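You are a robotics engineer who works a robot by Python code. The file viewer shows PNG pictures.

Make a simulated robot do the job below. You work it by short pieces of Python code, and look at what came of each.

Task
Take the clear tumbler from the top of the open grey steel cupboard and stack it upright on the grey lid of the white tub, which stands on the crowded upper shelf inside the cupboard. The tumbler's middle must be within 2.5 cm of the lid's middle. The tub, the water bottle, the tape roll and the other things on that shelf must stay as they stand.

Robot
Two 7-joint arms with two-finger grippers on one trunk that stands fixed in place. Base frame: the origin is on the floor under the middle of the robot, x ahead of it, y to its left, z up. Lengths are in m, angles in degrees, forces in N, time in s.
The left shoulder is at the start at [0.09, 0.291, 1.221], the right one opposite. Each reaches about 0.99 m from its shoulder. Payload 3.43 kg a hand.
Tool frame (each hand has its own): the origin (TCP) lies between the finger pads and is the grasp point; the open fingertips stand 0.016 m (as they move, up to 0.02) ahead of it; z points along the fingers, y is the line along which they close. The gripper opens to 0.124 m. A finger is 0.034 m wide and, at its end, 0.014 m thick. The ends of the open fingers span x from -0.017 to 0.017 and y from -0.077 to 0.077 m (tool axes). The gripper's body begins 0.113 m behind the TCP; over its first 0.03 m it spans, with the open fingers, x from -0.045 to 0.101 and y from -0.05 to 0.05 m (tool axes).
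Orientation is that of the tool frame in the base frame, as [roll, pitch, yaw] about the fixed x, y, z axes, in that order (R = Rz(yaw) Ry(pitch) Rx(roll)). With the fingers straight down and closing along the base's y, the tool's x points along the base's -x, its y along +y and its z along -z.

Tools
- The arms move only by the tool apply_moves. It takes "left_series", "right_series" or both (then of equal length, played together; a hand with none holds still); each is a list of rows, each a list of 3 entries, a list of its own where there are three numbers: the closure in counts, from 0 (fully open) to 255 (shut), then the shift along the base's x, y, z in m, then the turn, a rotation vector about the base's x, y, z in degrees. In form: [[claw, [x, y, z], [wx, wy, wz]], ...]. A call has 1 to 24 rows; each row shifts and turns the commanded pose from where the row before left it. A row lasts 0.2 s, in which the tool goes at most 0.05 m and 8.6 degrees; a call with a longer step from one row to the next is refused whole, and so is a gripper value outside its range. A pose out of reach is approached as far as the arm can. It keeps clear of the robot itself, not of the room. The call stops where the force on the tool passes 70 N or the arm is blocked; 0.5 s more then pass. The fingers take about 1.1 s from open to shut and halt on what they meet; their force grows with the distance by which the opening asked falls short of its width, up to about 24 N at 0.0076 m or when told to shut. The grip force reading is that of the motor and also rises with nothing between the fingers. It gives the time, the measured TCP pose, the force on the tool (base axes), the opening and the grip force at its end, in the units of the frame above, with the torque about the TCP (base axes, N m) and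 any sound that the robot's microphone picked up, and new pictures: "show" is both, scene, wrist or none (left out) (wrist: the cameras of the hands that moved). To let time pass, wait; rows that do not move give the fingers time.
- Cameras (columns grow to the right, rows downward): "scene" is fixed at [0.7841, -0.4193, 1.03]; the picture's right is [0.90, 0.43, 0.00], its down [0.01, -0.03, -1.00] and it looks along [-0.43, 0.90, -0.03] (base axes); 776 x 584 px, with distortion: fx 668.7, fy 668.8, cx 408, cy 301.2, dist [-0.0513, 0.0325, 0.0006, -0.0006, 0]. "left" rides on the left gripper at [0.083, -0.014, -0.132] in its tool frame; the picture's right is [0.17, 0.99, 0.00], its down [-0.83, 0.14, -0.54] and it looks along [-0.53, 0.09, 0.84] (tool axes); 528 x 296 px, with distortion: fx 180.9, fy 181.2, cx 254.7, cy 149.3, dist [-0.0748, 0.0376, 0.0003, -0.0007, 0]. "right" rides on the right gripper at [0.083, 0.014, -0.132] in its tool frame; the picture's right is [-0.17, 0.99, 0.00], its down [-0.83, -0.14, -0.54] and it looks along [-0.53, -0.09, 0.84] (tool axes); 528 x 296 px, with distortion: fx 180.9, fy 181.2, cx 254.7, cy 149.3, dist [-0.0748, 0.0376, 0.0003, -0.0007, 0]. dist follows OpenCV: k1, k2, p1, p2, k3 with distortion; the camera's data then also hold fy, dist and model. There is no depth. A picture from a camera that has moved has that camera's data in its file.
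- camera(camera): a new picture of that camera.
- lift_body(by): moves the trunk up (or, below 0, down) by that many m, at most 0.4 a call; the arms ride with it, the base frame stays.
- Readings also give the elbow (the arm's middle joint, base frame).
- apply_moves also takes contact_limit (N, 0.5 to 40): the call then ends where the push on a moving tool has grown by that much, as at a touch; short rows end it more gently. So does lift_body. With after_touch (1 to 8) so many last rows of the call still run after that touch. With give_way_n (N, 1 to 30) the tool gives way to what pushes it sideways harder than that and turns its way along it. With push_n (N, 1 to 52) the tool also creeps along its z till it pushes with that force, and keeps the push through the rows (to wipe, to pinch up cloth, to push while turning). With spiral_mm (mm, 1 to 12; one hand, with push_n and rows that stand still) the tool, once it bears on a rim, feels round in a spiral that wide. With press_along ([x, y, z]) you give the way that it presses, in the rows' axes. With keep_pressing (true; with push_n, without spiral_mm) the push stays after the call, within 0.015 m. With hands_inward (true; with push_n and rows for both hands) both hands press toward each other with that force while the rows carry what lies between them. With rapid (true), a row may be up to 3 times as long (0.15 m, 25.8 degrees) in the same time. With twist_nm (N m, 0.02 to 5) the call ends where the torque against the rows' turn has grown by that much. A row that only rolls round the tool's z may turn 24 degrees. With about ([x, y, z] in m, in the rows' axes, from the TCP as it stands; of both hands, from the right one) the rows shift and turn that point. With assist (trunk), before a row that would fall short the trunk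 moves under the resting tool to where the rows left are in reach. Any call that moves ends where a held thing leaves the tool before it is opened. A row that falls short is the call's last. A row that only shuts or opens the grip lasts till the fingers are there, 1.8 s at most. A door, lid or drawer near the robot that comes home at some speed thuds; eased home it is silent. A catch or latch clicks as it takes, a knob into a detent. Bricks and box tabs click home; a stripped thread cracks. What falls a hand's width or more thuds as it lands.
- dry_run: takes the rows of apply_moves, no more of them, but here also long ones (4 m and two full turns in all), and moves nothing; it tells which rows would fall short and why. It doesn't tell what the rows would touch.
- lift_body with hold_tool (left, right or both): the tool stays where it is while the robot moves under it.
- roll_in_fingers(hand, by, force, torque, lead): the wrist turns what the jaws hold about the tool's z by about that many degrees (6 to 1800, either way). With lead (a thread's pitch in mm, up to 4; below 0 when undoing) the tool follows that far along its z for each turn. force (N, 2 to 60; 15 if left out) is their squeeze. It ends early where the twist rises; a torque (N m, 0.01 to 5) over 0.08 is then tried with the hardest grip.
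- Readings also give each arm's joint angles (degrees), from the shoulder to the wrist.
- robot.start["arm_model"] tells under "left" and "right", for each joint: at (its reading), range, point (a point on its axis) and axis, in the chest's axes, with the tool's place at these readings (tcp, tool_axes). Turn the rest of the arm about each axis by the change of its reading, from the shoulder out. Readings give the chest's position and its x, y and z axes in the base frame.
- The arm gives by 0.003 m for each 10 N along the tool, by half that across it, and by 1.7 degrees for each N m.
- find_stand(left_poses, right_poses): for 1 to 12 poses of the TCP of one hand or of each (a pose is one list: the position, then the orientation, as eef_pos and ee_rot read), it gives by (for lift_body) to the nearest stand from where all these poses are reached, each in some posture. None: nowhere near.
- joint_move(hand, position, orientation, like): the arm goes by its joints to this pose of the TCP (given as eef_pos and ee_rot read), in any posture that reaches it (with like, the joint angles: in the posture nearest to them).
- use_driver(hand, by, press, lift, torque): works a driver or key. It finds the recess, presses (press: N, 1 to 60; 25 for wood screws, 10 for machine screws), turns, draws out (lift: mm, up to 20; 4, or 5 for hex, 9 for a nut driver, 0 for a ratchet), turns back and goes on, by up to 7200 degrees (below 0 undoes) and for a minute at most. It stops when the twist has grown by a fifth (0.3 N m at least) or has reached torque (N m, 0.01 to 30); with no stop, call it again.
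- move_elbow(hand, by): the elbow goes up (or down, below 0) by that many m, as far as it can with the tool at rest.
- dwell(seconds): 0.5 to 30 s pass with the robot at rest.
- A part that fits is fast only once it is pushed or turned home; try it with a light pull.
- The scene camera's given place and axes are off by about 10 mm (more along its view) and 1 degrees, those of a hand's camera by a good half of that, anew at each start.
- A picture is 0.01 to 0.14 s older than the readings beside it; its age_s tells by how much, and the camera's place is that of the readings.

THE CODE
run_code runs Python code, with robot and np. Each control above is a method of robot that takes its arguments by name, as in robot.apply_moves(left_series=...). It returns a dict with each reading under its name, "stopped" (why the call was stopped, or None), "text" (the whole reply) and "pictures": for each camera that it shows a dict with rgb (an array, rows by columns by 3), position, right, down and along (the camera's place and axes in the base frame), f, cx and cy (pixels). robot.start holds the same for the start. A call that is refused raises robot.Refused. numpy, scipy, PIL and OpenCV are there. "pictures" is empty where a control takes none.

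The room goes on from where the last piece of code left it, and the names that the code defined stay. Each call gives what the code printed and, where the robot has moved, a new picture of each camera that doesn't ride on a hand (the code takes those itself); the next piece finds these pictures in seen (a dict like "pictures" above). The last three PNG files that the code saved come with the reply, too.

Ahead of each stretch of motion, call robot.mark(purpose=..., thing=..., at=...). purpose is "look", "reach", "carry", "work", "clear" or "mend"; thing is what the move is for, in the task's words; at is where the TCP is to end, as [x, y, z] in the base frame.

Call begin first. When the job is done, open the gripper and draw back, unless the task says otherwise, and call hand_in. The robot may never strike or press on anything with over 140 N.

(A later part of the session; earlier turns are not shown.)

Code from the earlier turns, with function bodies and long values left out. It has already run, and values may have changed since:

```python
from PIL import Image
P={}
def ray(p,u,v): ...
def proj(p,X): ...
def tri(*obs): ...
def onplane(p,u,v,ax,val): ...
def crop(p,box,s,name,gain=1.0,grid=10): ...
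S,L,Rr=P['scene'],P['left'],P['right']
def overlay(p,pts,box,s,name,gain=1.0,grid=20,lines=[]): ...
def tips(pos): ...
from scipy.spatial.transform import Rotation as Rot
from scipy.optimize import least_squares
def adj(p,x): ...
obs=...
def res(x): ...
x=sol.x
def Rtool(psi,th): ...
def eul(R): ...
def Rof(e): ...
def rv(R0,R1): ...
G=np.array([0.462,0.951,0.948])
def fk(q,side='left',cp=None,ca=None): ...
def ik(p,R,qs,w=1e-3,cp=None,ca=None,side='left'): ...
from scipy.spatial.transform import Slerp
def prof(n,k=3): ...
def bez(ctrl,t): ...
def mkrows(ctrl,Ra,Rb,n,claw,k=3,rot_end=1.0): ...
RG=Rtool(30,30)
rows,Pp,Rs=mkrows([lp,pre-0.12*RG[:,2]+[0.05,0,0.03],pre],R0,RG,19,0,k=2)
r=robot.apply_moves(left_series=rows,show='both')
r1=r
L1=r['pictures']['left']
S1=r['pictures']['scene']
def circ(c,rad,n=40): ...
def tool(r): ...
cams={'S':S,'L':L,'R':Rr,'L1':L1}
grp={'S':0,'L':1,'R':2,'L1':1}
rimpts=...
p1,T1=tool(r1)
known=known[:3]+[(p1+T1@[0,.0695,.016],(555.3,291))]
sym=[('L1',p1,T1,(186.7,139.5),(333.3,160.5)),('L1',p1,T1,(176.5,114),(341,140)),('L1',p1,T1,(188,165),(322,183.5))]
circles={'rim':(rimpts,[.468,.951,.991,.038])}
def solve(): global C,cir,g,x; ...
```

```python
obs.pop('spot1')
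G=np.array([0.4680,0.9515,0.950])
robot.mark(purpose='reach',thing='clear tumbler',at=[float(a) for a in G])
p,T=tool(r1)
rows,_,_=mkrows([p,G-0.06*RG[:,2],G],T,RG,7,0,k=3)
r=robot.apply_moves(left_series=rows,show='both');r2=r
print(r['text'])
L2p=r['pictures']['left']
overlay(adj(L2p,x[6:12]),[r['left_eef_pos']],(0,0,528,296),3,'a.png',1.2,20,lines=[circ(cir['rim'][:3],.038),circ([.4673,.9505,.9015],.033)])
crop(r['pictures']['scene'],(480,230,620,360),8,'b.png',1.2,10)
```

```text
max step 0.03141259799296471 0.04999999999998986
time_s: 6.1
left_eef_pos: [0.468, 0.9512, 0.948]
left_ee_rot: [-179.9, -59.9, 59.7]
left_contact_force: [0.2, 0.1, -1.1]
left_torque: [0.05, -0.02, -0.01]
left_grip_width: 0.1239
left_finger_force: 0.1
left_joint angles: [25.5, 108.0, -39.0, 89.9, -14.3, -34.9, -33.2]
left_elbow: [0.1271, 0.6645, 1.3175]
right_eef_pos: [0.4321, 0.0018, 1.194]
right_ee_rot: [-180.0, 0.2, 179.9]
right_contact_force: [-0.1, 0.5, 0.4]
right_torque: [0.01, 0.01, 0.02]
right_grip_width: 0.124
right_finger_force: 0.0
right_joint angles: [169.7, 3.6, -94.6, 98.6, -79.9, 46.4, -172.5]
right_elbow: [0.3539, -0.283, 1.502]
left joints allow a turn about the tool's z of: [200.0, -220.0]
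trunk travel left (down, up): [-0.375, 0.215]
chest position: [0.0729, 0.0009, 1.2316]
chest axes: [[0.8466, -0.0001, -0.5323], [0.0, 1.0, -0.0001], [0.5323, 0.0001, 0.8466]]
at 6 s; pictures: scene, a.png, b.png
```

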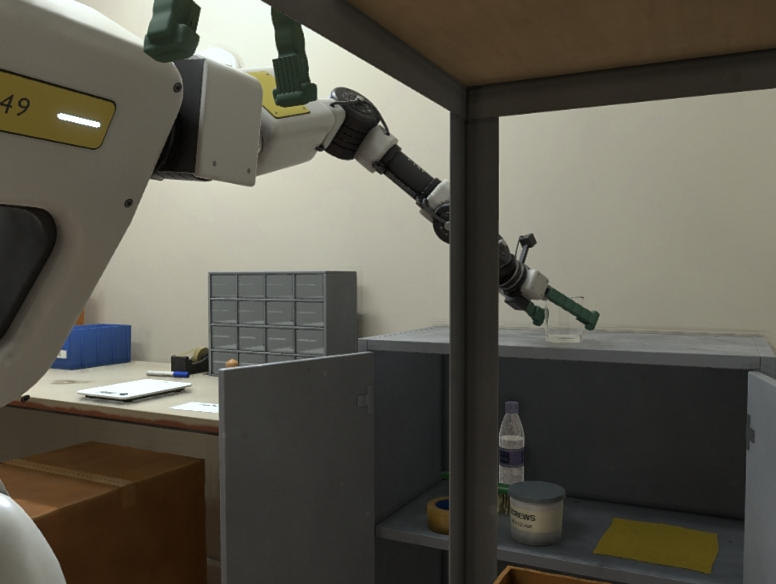

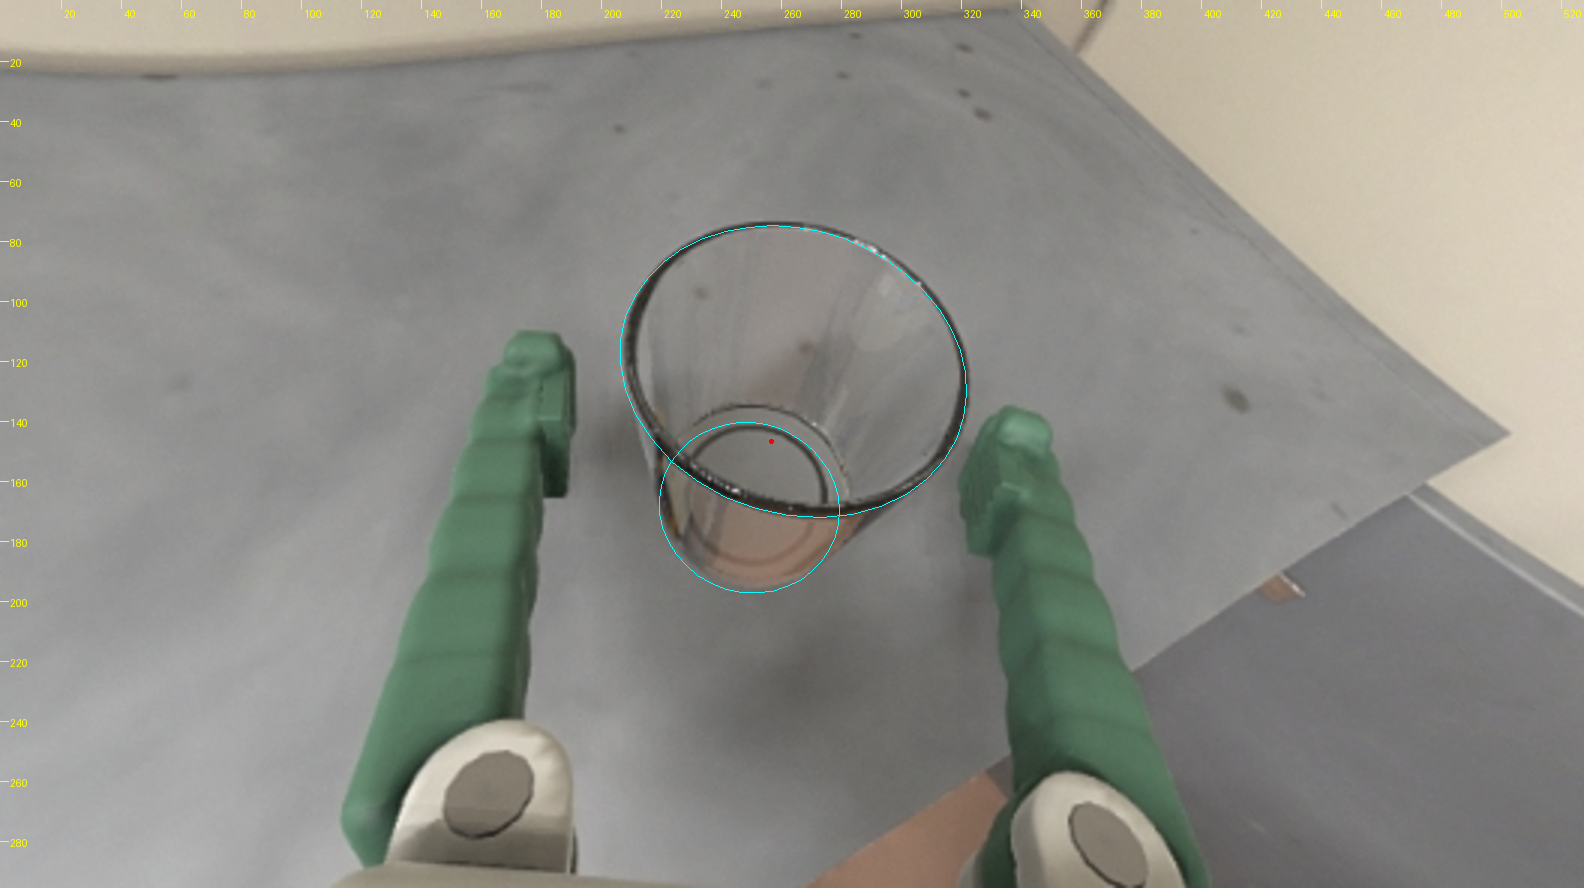

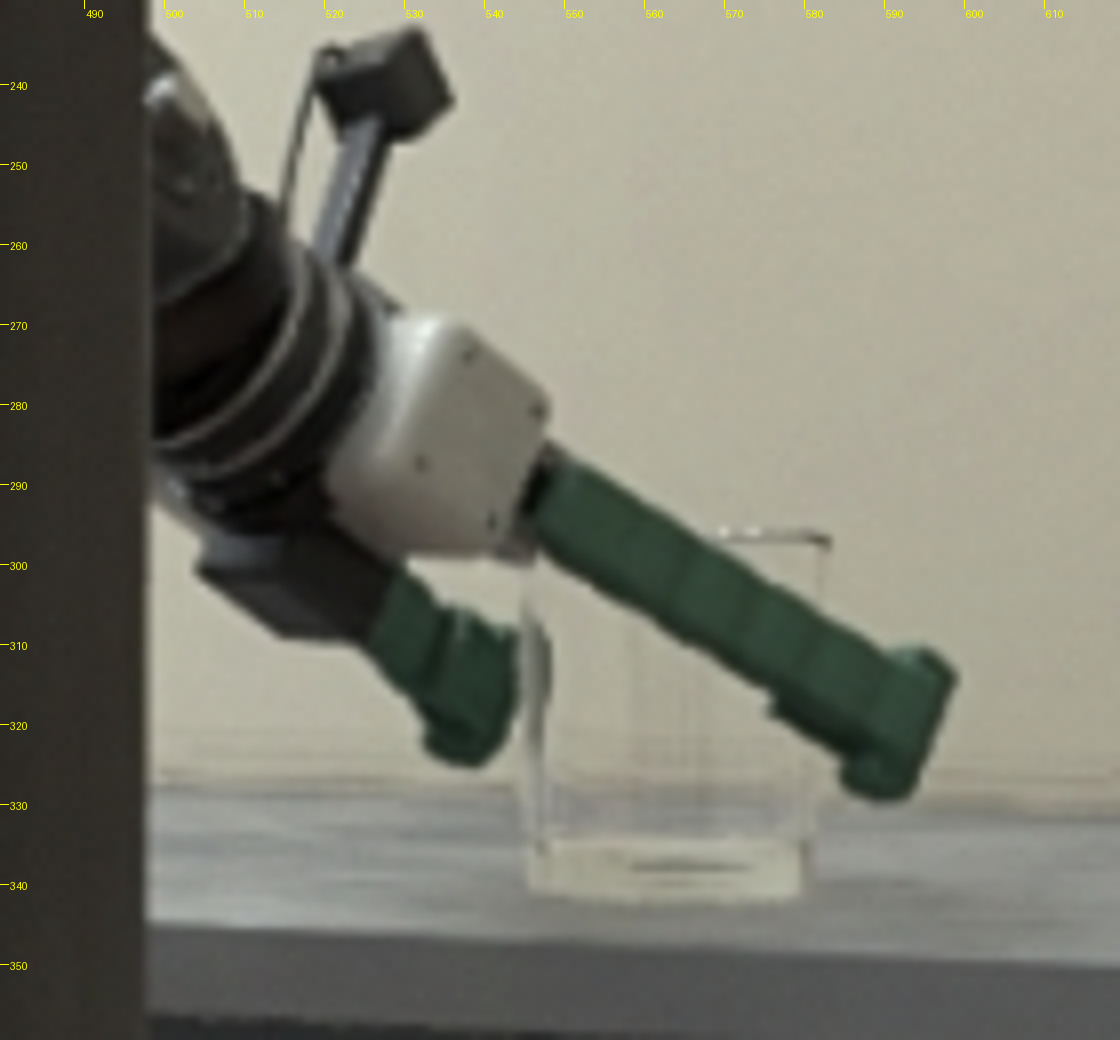

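```python
r=robot.apply_moves(left_series=[[150,[0,0,0],[0,0,0]]],show='both');r3=r
print(r['text'])
L3=r['pictures']['left']
overlay(adj(L3,x[6:12]),[r['left_eef_pos']],(0,0,528,296),3,'a.png',1.2,20,lines=[circ(cir['rim'][:3],.038),circ([.4673,.9505,.9015],.033)])
crop(r['pictures']['scene'],(480,230,620,360),8,'b.png',1.2,10)
```

```text
time_s: 7.3
left_eef_pos: [0.4677, 0.9511, 0.9484]
left_ee_rot: [-179.7, -60.0, 59.6]
left_contact_force: [-0.7, 0.4, 0.0]
left_mean force: [-0.04, 0.2, 0.2]
left_torque: [0.0, -0.03, 0.03]
left_grip_width: 0.0749
left_finger_force: 23.9
left_joint angles: [25.5, 108.0, -39.0, 89.9, -14.2, -34.9, -33.2]
left_elbow: [0.1244, 0.6617, 1.3156]
right_eef_pos: [0.432, 0.0017, 1.194]
right_ee_rot: [-180.0, 0.1, 179.9]
right_contact_force: [-0.8, 0.0, -0.2]
right_mean force: [0.07, 0.22, 0.13]
right_torque: [-0.01, 0.01, -0.04]
right_grip_width: 0.124
right_finger_force: 0.0
right_joint angles: [169.7, 3.6, -94.6, 98.6, -79.9, 46.4, -172.5]
right_elbow: [0.3539, -0.283, 1.502]
left joints allow a turn about the tool's z of: [200.0, -220.0]
trunk travel left (down, up): [-0.375, 0.215]
chest position: [0.0728, 0.0007, 1.2316]
chest axes: [[0.8466, 0.0, -0.5322], [0.0, 1.0, 0.0], [0.5322, 0.0, 0.8466]]
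at 7 s; pictures: scene, a.png, b.png
```

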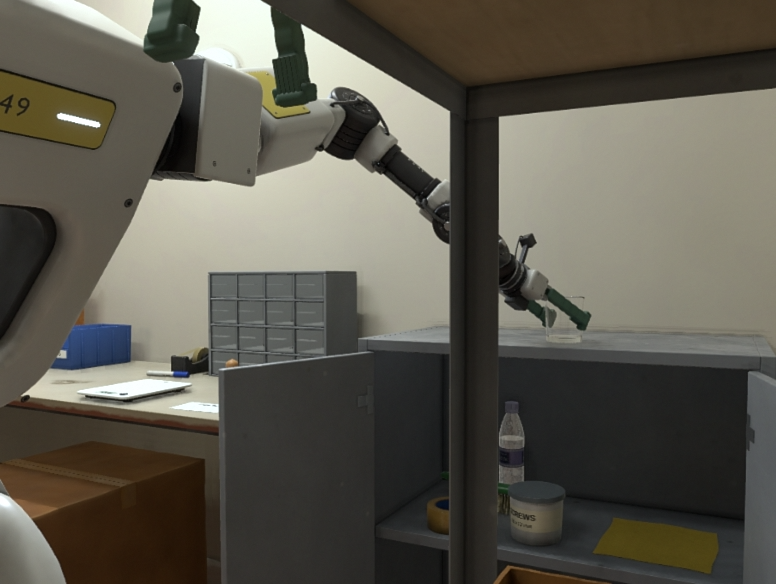

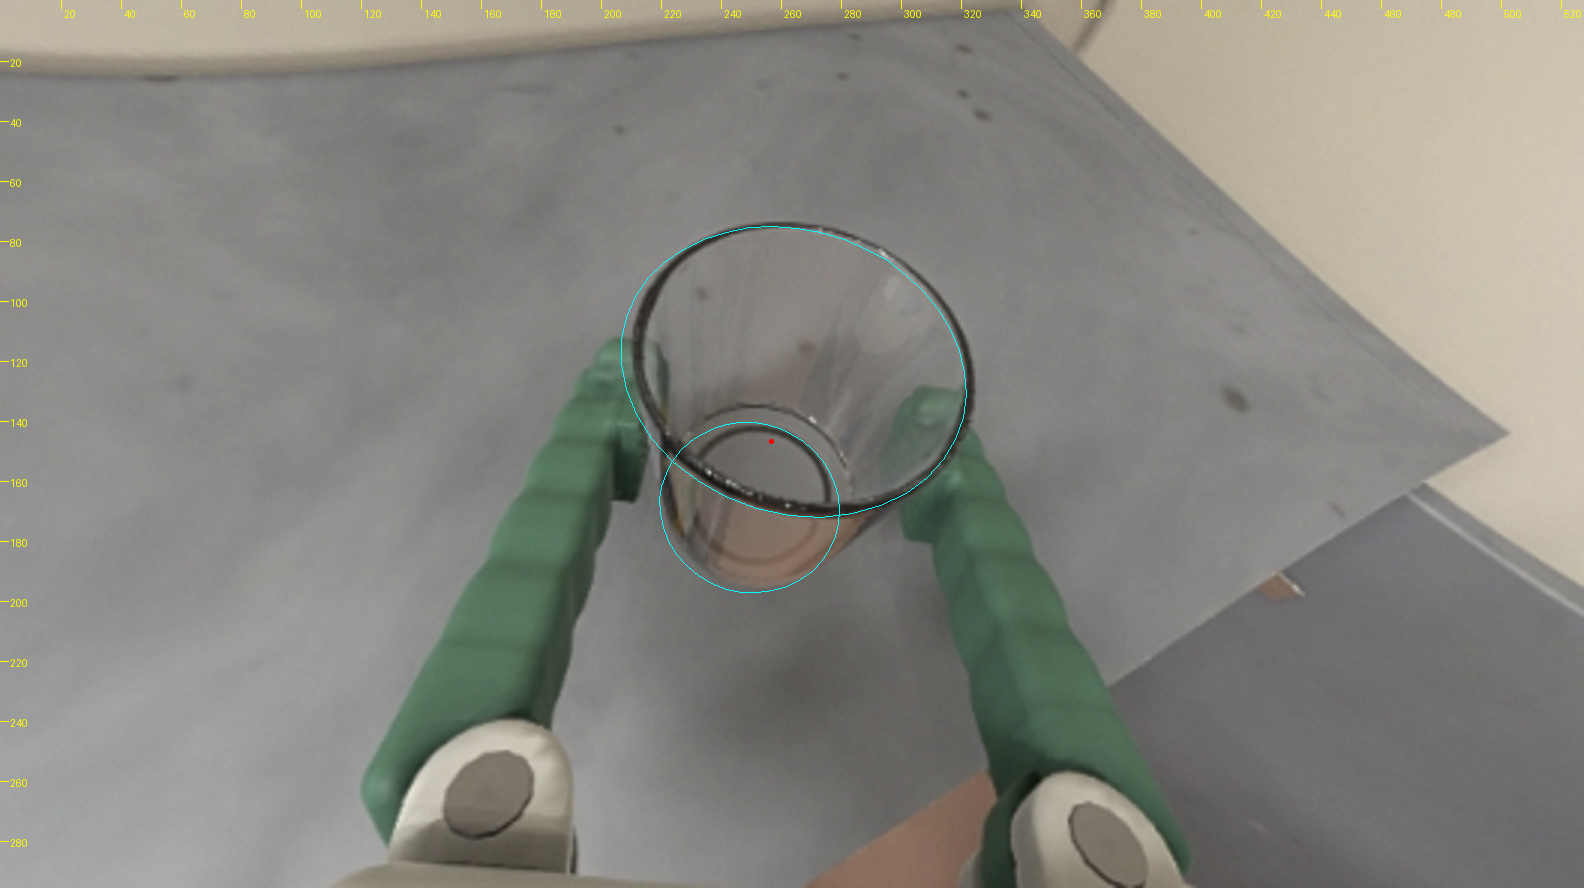

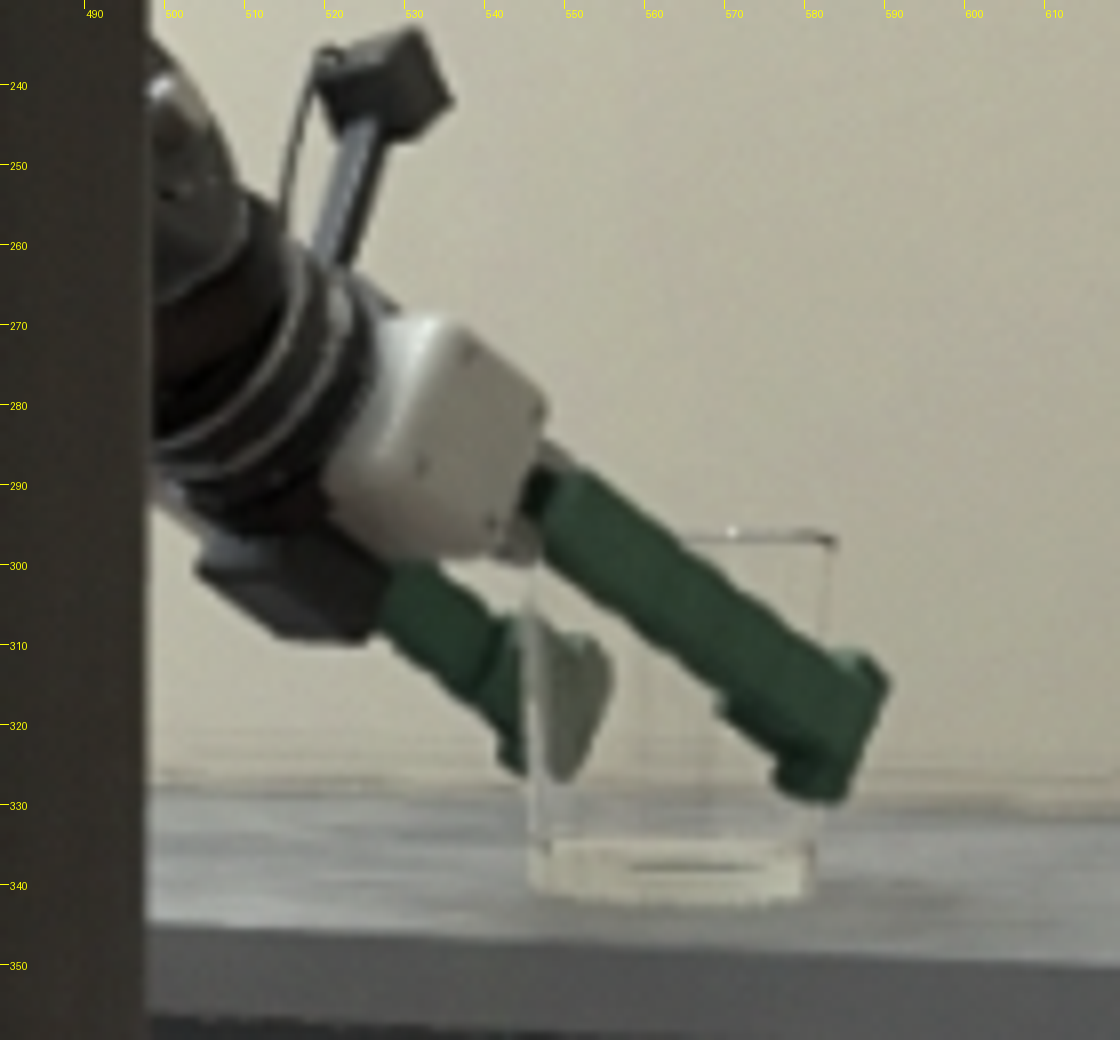

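```python
from scipy.interpolate import CubicSpline
def splrows(wp,Ra,Rb,n,claw,k=3):
    wp=np.array(wp,float);d=np.r_[0,np.cumsum(np.linalg.norm(np.diff(wp,axis=0),axis=1)**.5)]
    pts=CubicSpline(d,wp,bc_type='natural')(np.linspace(0,d[-1],600))
    s=np.r_[0,np.cumsum(np.linalg.norm(np.diff(pts,axis=0),axis=1))];s/=s[-1]
    u=prof(n,k);Pp=np.stack([np.interp(u,s,pts[:,i]) for i in range(3)],1)
    Rs=Slerp([0,1],Rot.from_matrix([Ra,Rb]))(u).as_matrix()
    cl=claw if hasattr(claw,'__len__') else [claw]*n
    rows=[[int(cl[i]),[float(a) for a in Pp[i+1]-Pp[i]],[float(a) for a in rv(Rs[i],Rs[i+1])]] for i in range(n)]
    print('max step',max(np.linalg.norm(r[1]) for r in rows),max(np.linalg.norm(r[2]) for r in rows))
    return rows,Pp,Rs
p3,T3=tool(r3)
wp=[p3,p3+[-.002,-.006,.022],(0.452,0.895,0.992),(0.43,0.81,0.987),(0.41,0.755,0.93),(0.395,0.748,0.82),(0.385,0.775,0.725),(0.392,0.865,0.675)]
rows,Pp,Rs=splrows(wp,T3,T3,22,150,k=3)
print(robot.dry_run(left_series=rows+[[150,list(np.array([.411,.956,.655])-Pp[-1]),[0,0,0]],[150,[0,0,-.035],[0,0,0]]])['text'])
q=np.array(r3['left_joint angles'])
for p in list(Pp)+list(np.linspace(Pp[-1],[.411,.956,.655],4)[1:])+[np.array([.411,.956,.63])]:
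    q,e=ik(p,T3,q,w=3e-3);J=fk(q)[2];print(np.round(p,3),np.round(q),round(e,4),np.round(J[3],2),np.round(J[4],2),np.round(J[5],2))
```

```text
max step 0.030046050398441382 0.0
every row is in reach
[0.468 0.951 0.948] [ 25. 108. -39.  90. -14. -35. -33.] 0.0 [0.13 0.66 1.32] [0.32 0.75 1.14] [0.36 0.77 1.07]
[0.467 0.951 0.956] [ 26. 109. -39.  90. -15. -35. -33.] 0.0 [0.13 0.66 1.32] [0.32 0.75 1.14] [0.36 0.77 1.08]
[0.466 0.946 0.97 ] [ 27. 111. -40.  92. -16. -35. -31.] 0.0 [0.12 0.66 1.34] [0.32 0.74 1.16] [0.36 0.76 1.09]
[0.461 0.928 0.982] [ 29. 114. -42.  97. -17. -36. -28.] 0.0 [0.12 0.65 1.35] [0.32 0.73 1.17] [0.35 0.74 1.1 ]
[0.453 0.9   0.991] [ 31. 116. -43. 103. -20. -40. -25.] 0.0 [0.12 0.65 1.37] [0.31 0.7  1.18] [0.35 0.72 1.11]
[0.446 0.871 0.995] [ 32. 118. -43. 109. -23. -43. -21.] 0.0 [0.11 0.64 1.38] [0.31 0.68 1.19] [0.34 0.69 1.12]
[0.439 0.842 0.995] [ 32. 119. -43. 115. -26. -47. -17.] 0.0 [0.11 0.64 1.39] [0.31 0.65 1.19] [0.33 0.66 1.12]
[0.431 0.814 0.988] [ 32. 119. -41. 119. -31. -51. -13.] 0.0 [0.11 0.64 1.39] [0.31 0.63 1.19] [0.32 0.63 1.11]
[0.423 0.788 0.975] [ 31. 117. -39. 123. -35. -56.  -9.] 0.0 [0.12 0.64 1.38] [0.31 0.61 1.18] [0.32 0.6  1.1 ]
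[0.416 0.768 0.954] [ 30. 113. -38. 125. -39. -61.  -6.] 0.0 [0.12 0.65 1.35] [0.3  0.59 1.16] [0.31 0.58 1.08]
[0.41  0.754 0.928] [ 28. 109. -38. 126. -40. -66.  -6.] 0.0 [0.12 0.66 1.33] [0.3  0.58 1.13] [0.3  0.57 1.05]
[0.405 0.748 0.899] [ 24. 106. -38. 125. -33. -70. -11.] 0.0001 [0.13 0.67 1.31] [0.29 0.58 1.1 ] [0.3  0.56 1.02]
[0.401 0.746 0.87 ] [ 15. 105. -36. 123. -19. -72. -20.] 0.0001 [0.14 0.67 1.29] [0.28 0.59 1.07] [0.29 0.56 0.99]
[0.397 0.747 0.84 ] [  1. 104. -29. 120.  -4. -73. -28.] 0.0001 [0.15 0.67 1.27] [0.27 0.59 1.03] [0.29 0.56 0.96]
[0.394 0.749 0.81 ] [-17. 105. -18. 117.   6. -73. -32.] 0.0001 [0.18 0.67 1.26] [0.26 0.6  1.  ] [0.29 0.57 0.93]
[0.39  0.753 0.781] [-34. 107.  -8. 113.  10. -73. -30.] 0.0001 [0.2  0.66 1.24] [0.26 0.6  0.97] [0.28 0.57 0.9 ]
[0.387 0.76  0.752] [-46. 109.   0. 108.  11. -72. -26.] 0.0 [0.22 0.66 1.22] [0.26 0.6  0.95] [0.28 0.58 0.87]
[0.385 0.775 0.726] [-55. 111.   6. 102.  11. -70. -22.] 0.0 [0.23 0.65 1.2 ] [0.26 0.61 0.92] [0.28 0.59 0.85]
[0.386 0.797 0.706] [-62. 112.  10.  96.  10. -66. -19.] 0.0 [0.24 0.65 1.18] [0.26 0.63 0.9 ] [0.28 0.61 0.83]
[0.388 0.823 0.691] [-66. 113.  11.  90.   9. -62. -15.] 0.0 [0.24 0.64 1.17] [0.27 0.65 0.89] [0.28 0.64 0.81]
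[0.39  0.844 0.683] [-66. 123.   2.  85.   1. -60.   5.] 0.001 [0.29 0.62 1.16] [0.29 0.66 0.89] [0.28 0.66 0.81]
[0.391 0.858 0.678] [-66. 123.  -0.  83.   0. -57.   7.] 0.007 [0.3  0.61 1.16] [0.29 0.67 0.89] [0.29 0.67 0.81]
[0.392 0.865 0.675] [-66. 123.  -0.  82.   1. -55.   7.] 0.0102 [0.29 0.61 1.16] [0.29 0.67 0.89] [0.29 0.68 0.81]
[0.398 0.895 0.668] [-66. 122.  -1.  78.   3. -50.   6.] 0.0216 [0.29 0.62 1.16] [0.3 0.7 0.9] [0.3  0.71 0.82]
[0.405 0.926 0.662] [-66. 121.  -1.  73.   3. -44.   5.] 0.0352 [0.28 0.62 1.16] [0.3  0.72 0.9 ] [0.3  0.74 0.82]
[0.411 0.956 0.655] [-66. 120.  -1.  69.   4. -39.   4.] 0.0509 [0.28 0.62 1.16] [0.3  0.74 0.91] [0.31 0.76 0.83]
[0.411 0.956 0.63 ] [-66. 121.  -1.  70.   3. -38.   5.] 0.0718 [0.28 0.62 1.16] [0.3  0.73 0.91] [0.31 0.76 0.83]
at 7 s; pictures: scene
```

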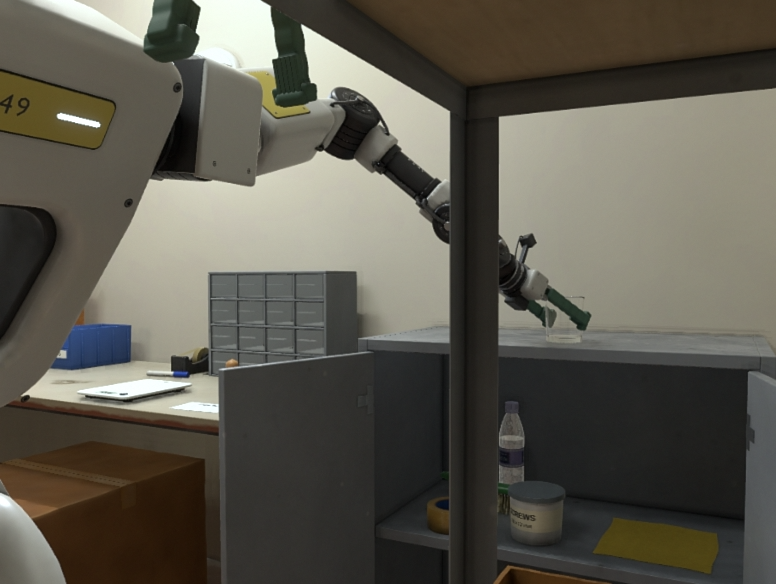

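```python
def sim(Pp,Rs,q,verbose=False,sub=2):
    out=[]
    for i in range(1,len(Pp)):
        for s in range(1,sub+1):
            p=Pp[i-1]+(Pp[i]-Pp[i-1])*s/sub
            q,e=ik(p,Rs[i],q,w=3e-3)
        J=fk(q)[2];out.append((q,e,J))
        if verbose: print(np.round(p,3),np.round(q),round(e,4),np.round(J[3],2),np.round(J[4],2),np.round(J[5],2))
    return out
q3=np.array(r3['left_joint angles'])
for xm,ym in[(0.40,0.748),(0.36,0.748),(0.33,0.755),(0.30,0.755),(0.33,0.77)]:
    wp=[p3,p3+[-.003,-.006,.022],(0.468-(0.468-xm)*.25,0.895,0.992),(0.468-(0.468-xm)*.65,0.81,0.987),(xm+.01,ym+.007,0.93),(xm,ym,0.82),(xm+.01,0.775,0.725),(0.372,0.865,0.675)]
    rows,Pp,Rs=splrows(wp,T3,T3,22,150,k=3)
    print(xm,ym,robot.dry_run(left_series=rows+[[150,list(np.array([.411,.956,.655])-Pp[-1]),[0,0,0]],[150,[0,0,-.035],[0,0,0]]])['text'])
    PP=np.array(list(Pp)+list(np.linspace(Pp[-1],[.411,.956,.655],4)[1:])+[np.array([.411,.956,.63])])
    o=sim(PP,[T3]*len(PP),q3)
    for i in(9,12,15,18,21,25): print('   ',np.round(o[i][0]),round(o[i][1],4),np.round(o[i][2][3],2))
```

```text
max step 0.03040430379116985 0.0
0.4 0.748 every row is in reach
    [ 28. 109. -38. 126. -40. -66.  -7.] 0.0 [0.12 0.66 1.32]
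    [  2. 103. -30. 119.  -2. -73. -32.] 0.0001 [0.15 0.67 1.27]
    [-52. 106.  12. 105.   7. -71. -28.] 0.0 [0.21 0.66 1.2 ]
    [-66. 115.  11.  89.   7. -62. -12.] 0.0001 [0.25 0.64 1.17]
    [-66. 122.  -2.  84.   5. -57.   4.] 0.0108 [0.28 0.62 1.16]
    [-66. 121.  -1.  70.   3. -38.   5.] 0.0718 [0.28 0.62 1.16]
max step 0.030703578063348336 0.0
0.36 0.748 every row is in reach
    [ 31. 116. -51. 130. -19. -67. -16.] 0.0 [0.11 0.65 1.37]
    [ -4. 110. -40. 124.  23. -74. -40.] 0.0001 [0.18 0.66 1.3 ]
    [-46. 106.  -3. 109.  27. -73. -39.] 0.0 [0.2  0.66 1.21]
    [-66. 113.   9.  91.  13. -63. -17.] 0.0001 [0.24 0.64 1.17]
    [-66. 122.  -2.  84.   5. -57.   4.] 0.0108 [0.28 0.62 1.16]
    [-66. 121.  -1.  70.   3. -38.   5.] 0.0718 [0.28 0.62 1.16]
max step 0.031372657100357366 0.0
0.33 0.755 every row is in reach
    [ 32. 120. -63. 132.   4. -66. -31.] 0.0001 [0.11 0.64 1.39]
    [ 15. 102. -63. 124.  52. -70. -71.] 0.0001 [0.12 0.67 1.27]
    [ 16.  85. -60. 109.  53. -65. -80.] 0.0 [0.09 0.67 1.16]
    [ 19.  78. -55.  91.  32. -55. -66.] 0.0 [0.08 0.66 1.12]
    [ 21.  75. -52.  80.  25. -48. -63.] 0.0 [0.09 0.66 1.1 ]
    [ 37.  61. -52.  45.  16. -25. -66.] 0.0 [0.13 0.62 1.02]
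max step 0.03291856919767114 0.0
0.3 0.755 every row is in reach
    [ 35. 120. -76. 134.  25. -64. -48.] 0.0001 [0.09 0.64 1.39]
    [ 31.  99. -84. 125.  67. -66. -86.] 0.0 [0.09 0.68 1.25]
    [ 32.  86. -83. 109.  61. -64. -81.] 0.0 [0.09 0.67 1.16]
    [ 35.  81. -77.  91.  33. -56. -60.] 0.0 [0.1  0.67 1.13]
    [ 38.  78. -74.  81.  24. -49. -55.] 0.0 [0.11 0.66 1.11]
    [ 45.  64. -71.  46.  15. -28. -54.] 0.0 [0.14 0.62 1.03]
max step 0.030892815488069263 0.0
0.33 0.77 every row is in reach
    [ 32. 120. -65. 130.   7. -64. -33.] 0.0001 [0.11 0.64 1.39]
    [ 20. 104. -66. 122.  42. -67. -62.] 0.0 [0.12 0.67 1.28]
    [ 19.  86. -63. 109.  51. -65. -77.] 0.0 [0.09 0.67 1.16]
    [ 22.  79. -59.  90.  32. -55. -65.] 0.0 [0.09 0.66 1.12]
    [ 24.  76. -57.  80.  25. -48. -61.] 0.0 [0.09 0.66 1.1 ]
    [ 38.  62. -55.  45.  16. -26. -64.] 0.0 [0.13 0.62 1.02]
at 7 s; pictures: scene
```

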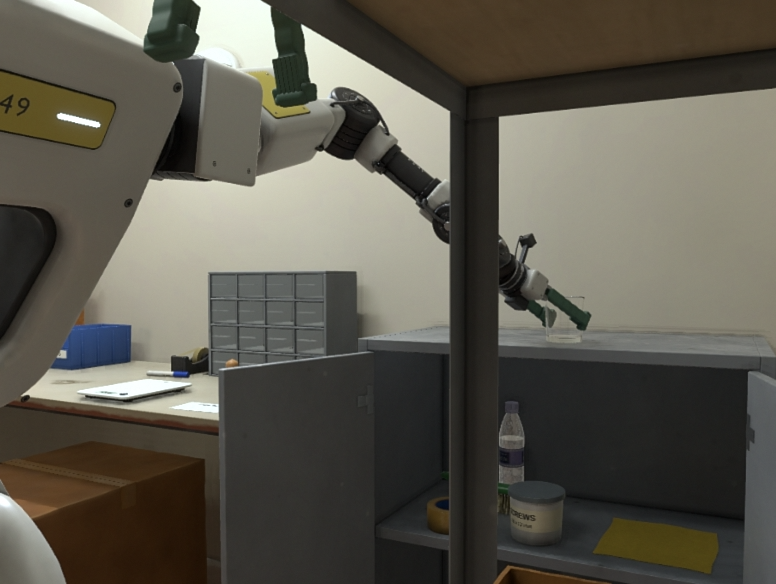

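```python
xm,ym=0.32,0.752
wp=[p3,p3+[-.003,-.006,.022],(0.468-(0.468-xm)*.25,0.895,0.992),(0.468-(0.468-xm)*.65,0.81,0.987),(xm+.01,ym+.007,0.93),(xm,ym,0.82),(xm+.012,0.778,0.725),(0.368,0.868,0.675)]
rows,Pp,Rs=splrows(wp,T3,T3,22,150,k=3)
d=robot.dry_run(left_series=rows+[[150,list(np.array([.411,.956,.655])-Pp[-1]),[0,0,0]],[150,[0,0,-.035],[0,0,0]]])['text'];print(d)
PP=np.array(list(Pp)+list(np.linspace(Pp[-1],[.411,.956,.655],4)[1:])+[np.array([.411,.956,.63])])
o=sim(PP,[T3]*len(PP),q3,True)
assert 'every row' in d and max(a[1] for a in o)<1e-3
robot.mark(purpose='carry',thing='clear tumbler',at=[0.411,0.956,0.632])
r=robot.apply_moves(left_series=rows,show='both');r4=r
print(r['text'])
L4=r['pictures']['left'];S4=r['pictures']['scene']
p4,T4=tool(r4)
rim_t=T3.T@(cir['rim'][:3]+[.001,0,0]-p3);base_t=T3.T@(np.array([.4683,.9508,.9015])-p3)
overlay(adj(L4,x[6:12]),[g['lid']],(0,0,528,296),3,'a.png',1.3,20,lines=[circ(g['lid'],.059),circ(p4+T4@rim_t,.038)])
crop(S4,(400,330,640,570),5,'b.png',1.6,20)
```

```text
max step 0.03188852672809029 0.0
every row is in reach
[0.468 0.95  0.956] [ 26. 109. -39.  91. -15. -35. -33.] 0.0 [0.13 0.66 1.32] [0.32 0.75 1.15] [0.36 0.77 1.08]
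[0.465 0.945 0.971] [ 27. 111. -41.  93. -16. -35. -31.] 0.0 [0.12 0.66 1.34] [0.32 0.74 1.16] [0.36 0.76 1.09]
[0.453 0.928 0.983] [ 29. 115. -44.  98. -16. -36. -28.] 0.0 [0.12 0.65 1.36] [0.31 0.73 1.17] [0.35 0.74 1.11]
[0.436 0.902 0.991] [ 32. 118. -47. 105. -16. -40. -25.] 0.0 [0.11 0.64 1.38] [0.3  0.7  1.18] [0.33 0.72 1.11]
[0.418 0.876 0.995] [ 33. 121. -50. 111. -16. -43. -22.] 0.0 [0.11 0.63 1.4 ] [0.28 0.68 1.19] [0.31 0.69 1.12]
[0.4   0.85  0.995] [ 34. 124. -53. 117. -15. -47. -20.] 0.0 [0.1  0.63 1.41] [0.27 0.66 1.19] [0.29 0.67 1.12]
[0.382 0.824 0.992] [ 35. 125. -55. 123. -14. -51. -20.] 0.0 [0.1  0.62 1.42] [0.25 0.64 1.19] [0.28 0.64 1.11]
[0.364 0.8   0.982] [ 35. 125. -58. 128. -11. -56. -20.] 0.0 [0.1  0.62 1.42] [0.23 0.62 1.18] [0.26 0.62 1.1 ]
[0.347 0.779 0.964] [ 35. 124. -62. 131.  -4. -61. -25.] 0.0 [0.1  0.63 1.41] [0.21 0.61 1.16] [0.24 0.6  1.09]
[0.334 0.763 0.94 ] [ 33. 120. -67. 133.  11. -66. -36.] 0.0001 [0.1  0.64 1.39] [0.19 0.6  1.13] [0.23 0.58 1.06]
[0.325 0.754 0.911] [ 27. 114. -71. 132.  34. -69. -55.] 0.0002 [0.11 0.65 1.35] [0.16 0.6  1.09] [0.22 0.57 1.03]
[0.321 0.751 0.88 ] [ 22. 107. -71. 129.  53. -69. -71.] 0.0001 [0.11 0.67 1.3 ] [0.15 0.59 1.04] [0.21 0.57 1.  ]
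[0.32  0.75  0.848] [ 21. 100. -70. 125.  61. -69. -80.] 0.0 [0.11 0.68 1.26] [0.14 0.59 1.  ] [0.21 0.57 0.97]
[0.32  0.752 0.816] [ 21.  95. -70. 120.  62. -68. -83.] 0.0 [0.1  0.68 1.22] [0.14 0.59 0.96] [0.21 0.57 0.94]
[0.322 0.756 0.784] [ 21.  90. -69. 115.  60. -67. -83.] 0.0 [0.1  0.68 1.19] [0.14 0.59 0.93] [0.22 0.57 0.91]
[0.325 0.763 0.754] [ 22.  86. -68. 109.  55. -65. -80.] 0.0 [0.09 0.67 1.16] [0.15 0.6  0.9 ] [0.22 0.58 0.88]
[0.332 0.777 0.726] [ 23.  83. -67. 103.  48. -63. -74.] 0.0 [0.09 0.67 1.15] [0.16 0.61 0.88] [0.23 0.59 0.85]
[0.341 0.8   0.705] [ 24.  81. -65.  97.  40. -59. -68.] 0.0 [0.09 0.67 1.13] [0.17 0.63 0.87] [0.23 0.62 0.83]
[0.352 0.826 0.691] [ 25.  80. -63.  91.  33. -55. -63.] 0.0 [0.09 0.67 1.12] [0.18 0.65 0.86] [0.25 0.64 0.81]
[0.36  0.847 0.683] [ 26.  78. -62.  86.  28. -52. -61.] 0.0 [0.09 0.66 1.12] [0.19 0.67 0.86] [0.25 0.66 0.81]
[0.365 0.861 0.678] [ 26.  77. -61.  82.  26. -49. -60.] 0.0 [0.09 0.66 1.11] [0.2  0.68 0.85] [0.26 0.68 0.8 ]
[0.368 0.868 0.675] [ 27.  77. -61.  80.  25. -48. -59.] 0.0 [0.09 0.66 1.11] [0.2  0.68 0.85] [0.26 0.68 0.8 ]
[0.382 0.897 0.668] [ 30.  74. -59.  73.  21. -43. -58.] 0.0 [0.1  0.65 1.09] [0.22 0.7  0.85] [0.28 0.71 0.79]
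[0.397 0.927 0.662] [ 33.  71. -58.  64.  17. -37. -59.] 0.0 [0.11 0.65 1.07] [0.23 0.73 0.84] [0.29 0.74 0.78]
[0.411 0.956 0.655] [ 37.  67. -58.  53.  15. -30. -60.] 0.0 [0.12 0.64 1.05] [0.25 0.75 0.83] [0.3  0.77 0.78]
[0.411 0.956 0.63 ] [ 40.  62. -59.  45.  16. -26. -61.] 0.0 [0.13 0.62 1.02] [0.25 0.74 0.8 ] [0.3  0.77 0.75]
time_s: 9.8
left_eef_pos: [0.349, 0.7779, 0.9677]
left_ee_rot: [-179.7, -60.0, 59.6]
left_contact_force: [0.8, -0.3, -0.1]
left_torque: [0.0, 0.01, 0.03]
left_grip_width: 0.0509
left_finger_force: 0.0
left_joint angles: [35.8, 123.6, -62.0, 131.1, -5.2, -60.4, -24.9]
left_elbow: [0.0925, 0.6277, 1.4107]
right_eef_pos: [0.4323, 0.0001, 1.1928]
right_ee_rot: [-180.0, 0.1, 180.0]
right_contact_force: [-0.8, 0.2, -0.5]
right_torque: [0.02, -0.03, 0.0]
right_grip_width: 0.124
right_finger_force: 0.0
right_joint angles: [169.7, 3.6, -94.7, 98.6, -79.9, 46.4, -172.5]
right_elbow: [0.3527, -0.2829, 1.5018]
left joints allow a turn about the tool's z of: [170.0, -210.0]
trunk travel left (down, up): [-0.375, 0.216]
chest position: [0.0724, -0.0017, 1.2314]
chest axes: [[0.8466, 0.0006, -0.5322], [0.0, 1.0, 0.001], [0.5322, -0.0008, 0.8466]]
stopped in row 11 (left hand): the held thing left the tool; the commanded pose is now the measured one
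at 10 s; pictures: scene, a.png, b.png
```

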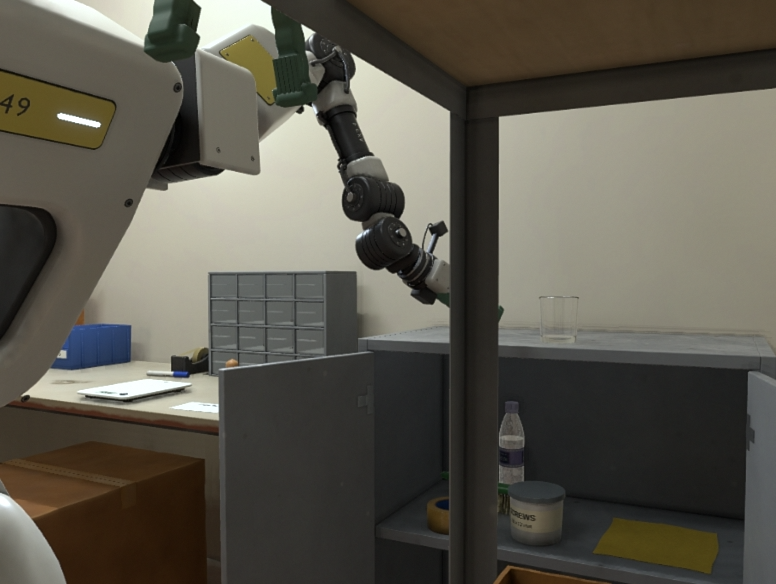

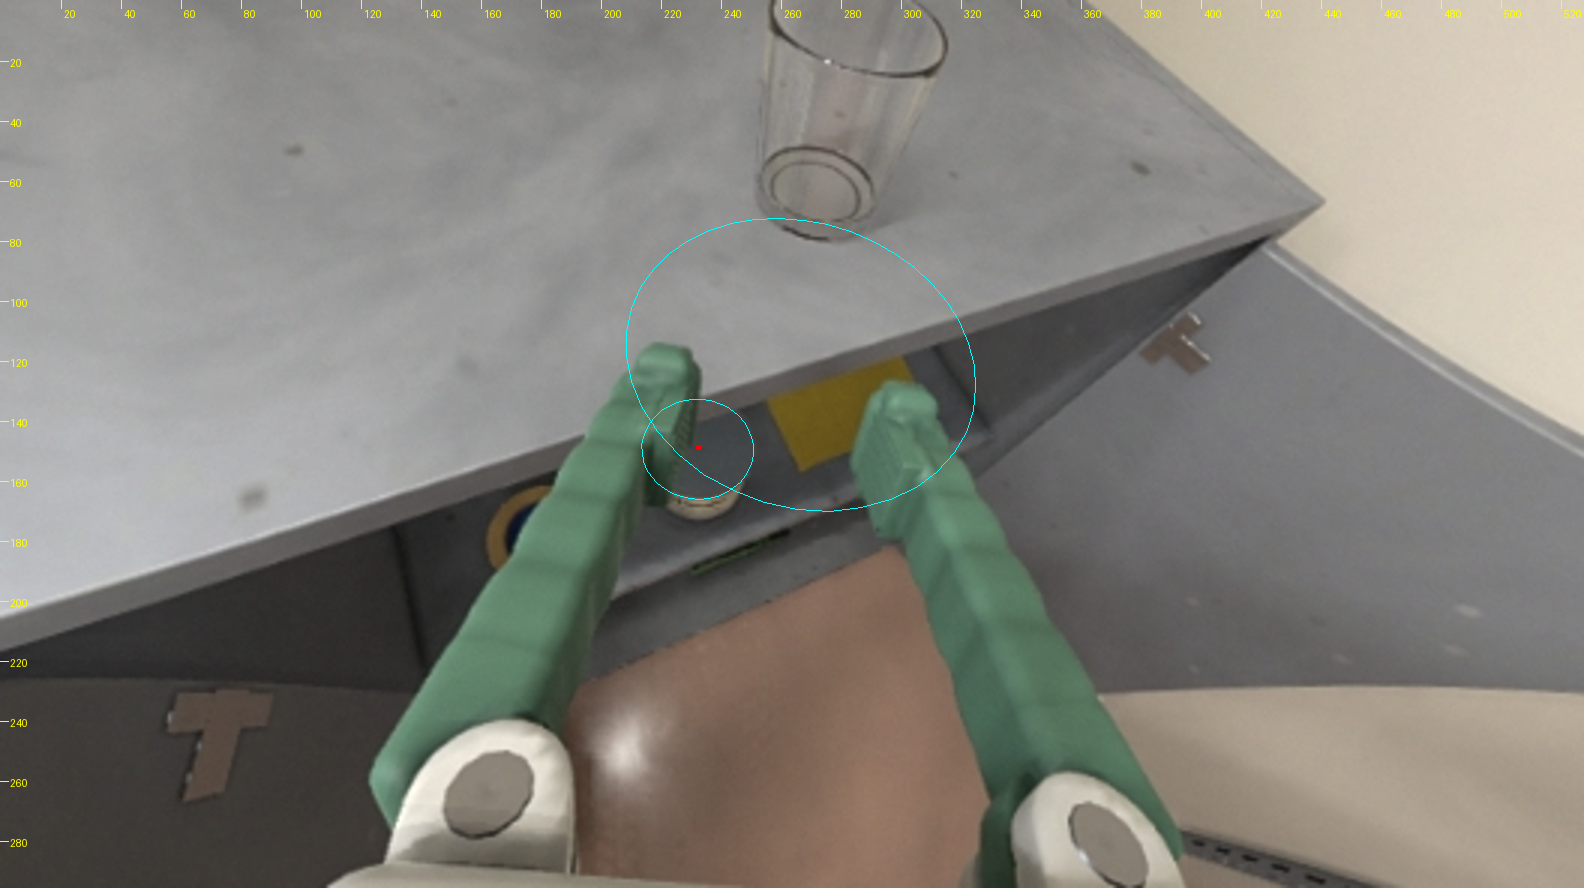

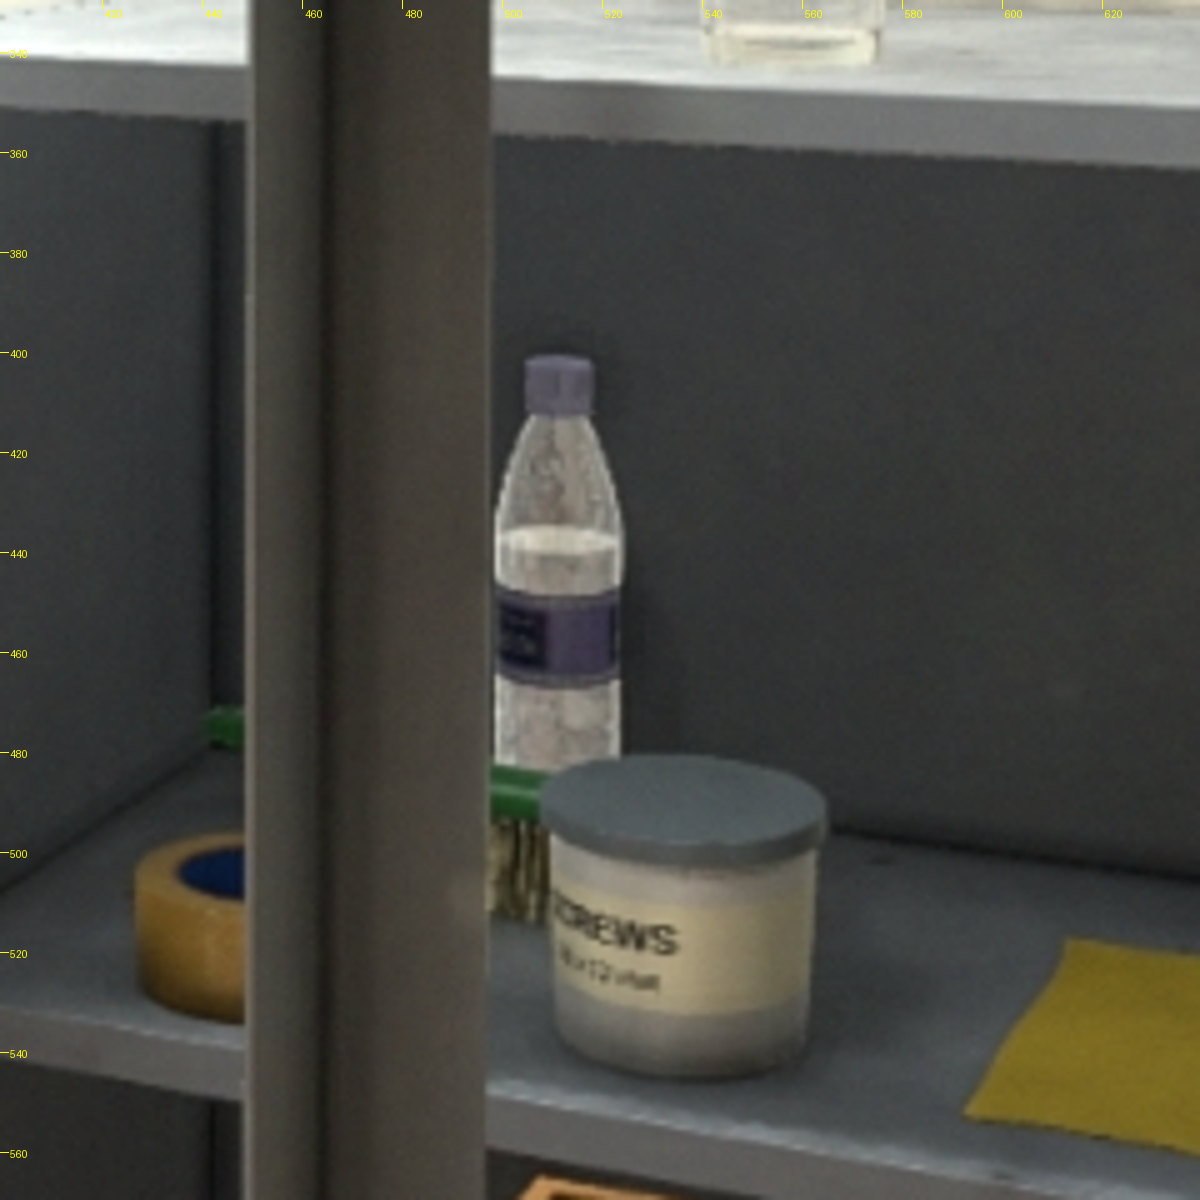

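```python
def strip(ps,box,s,name,gain=1.5):
    ims=[crop(p,box,s,'tmp.jpg',gain,10) for p in ps]
    W=Image.new('RGB',(ims[0].width,sum(i.height for i in ims)))
    for k,i in enumerate(ims): W.paste(i,(0,k*i.height))
    W.save(name)
strip([L2p,L3,L4],(160,100,360,195),6,'a.png',1.4)
crop(S4,(520,280,610,370),12,'b.png')
crop(P['right'],(150,95,370,200),7,'c.png',1.3)
```

```text
at 10 s; pictures: a.png, b.png, c.png
```

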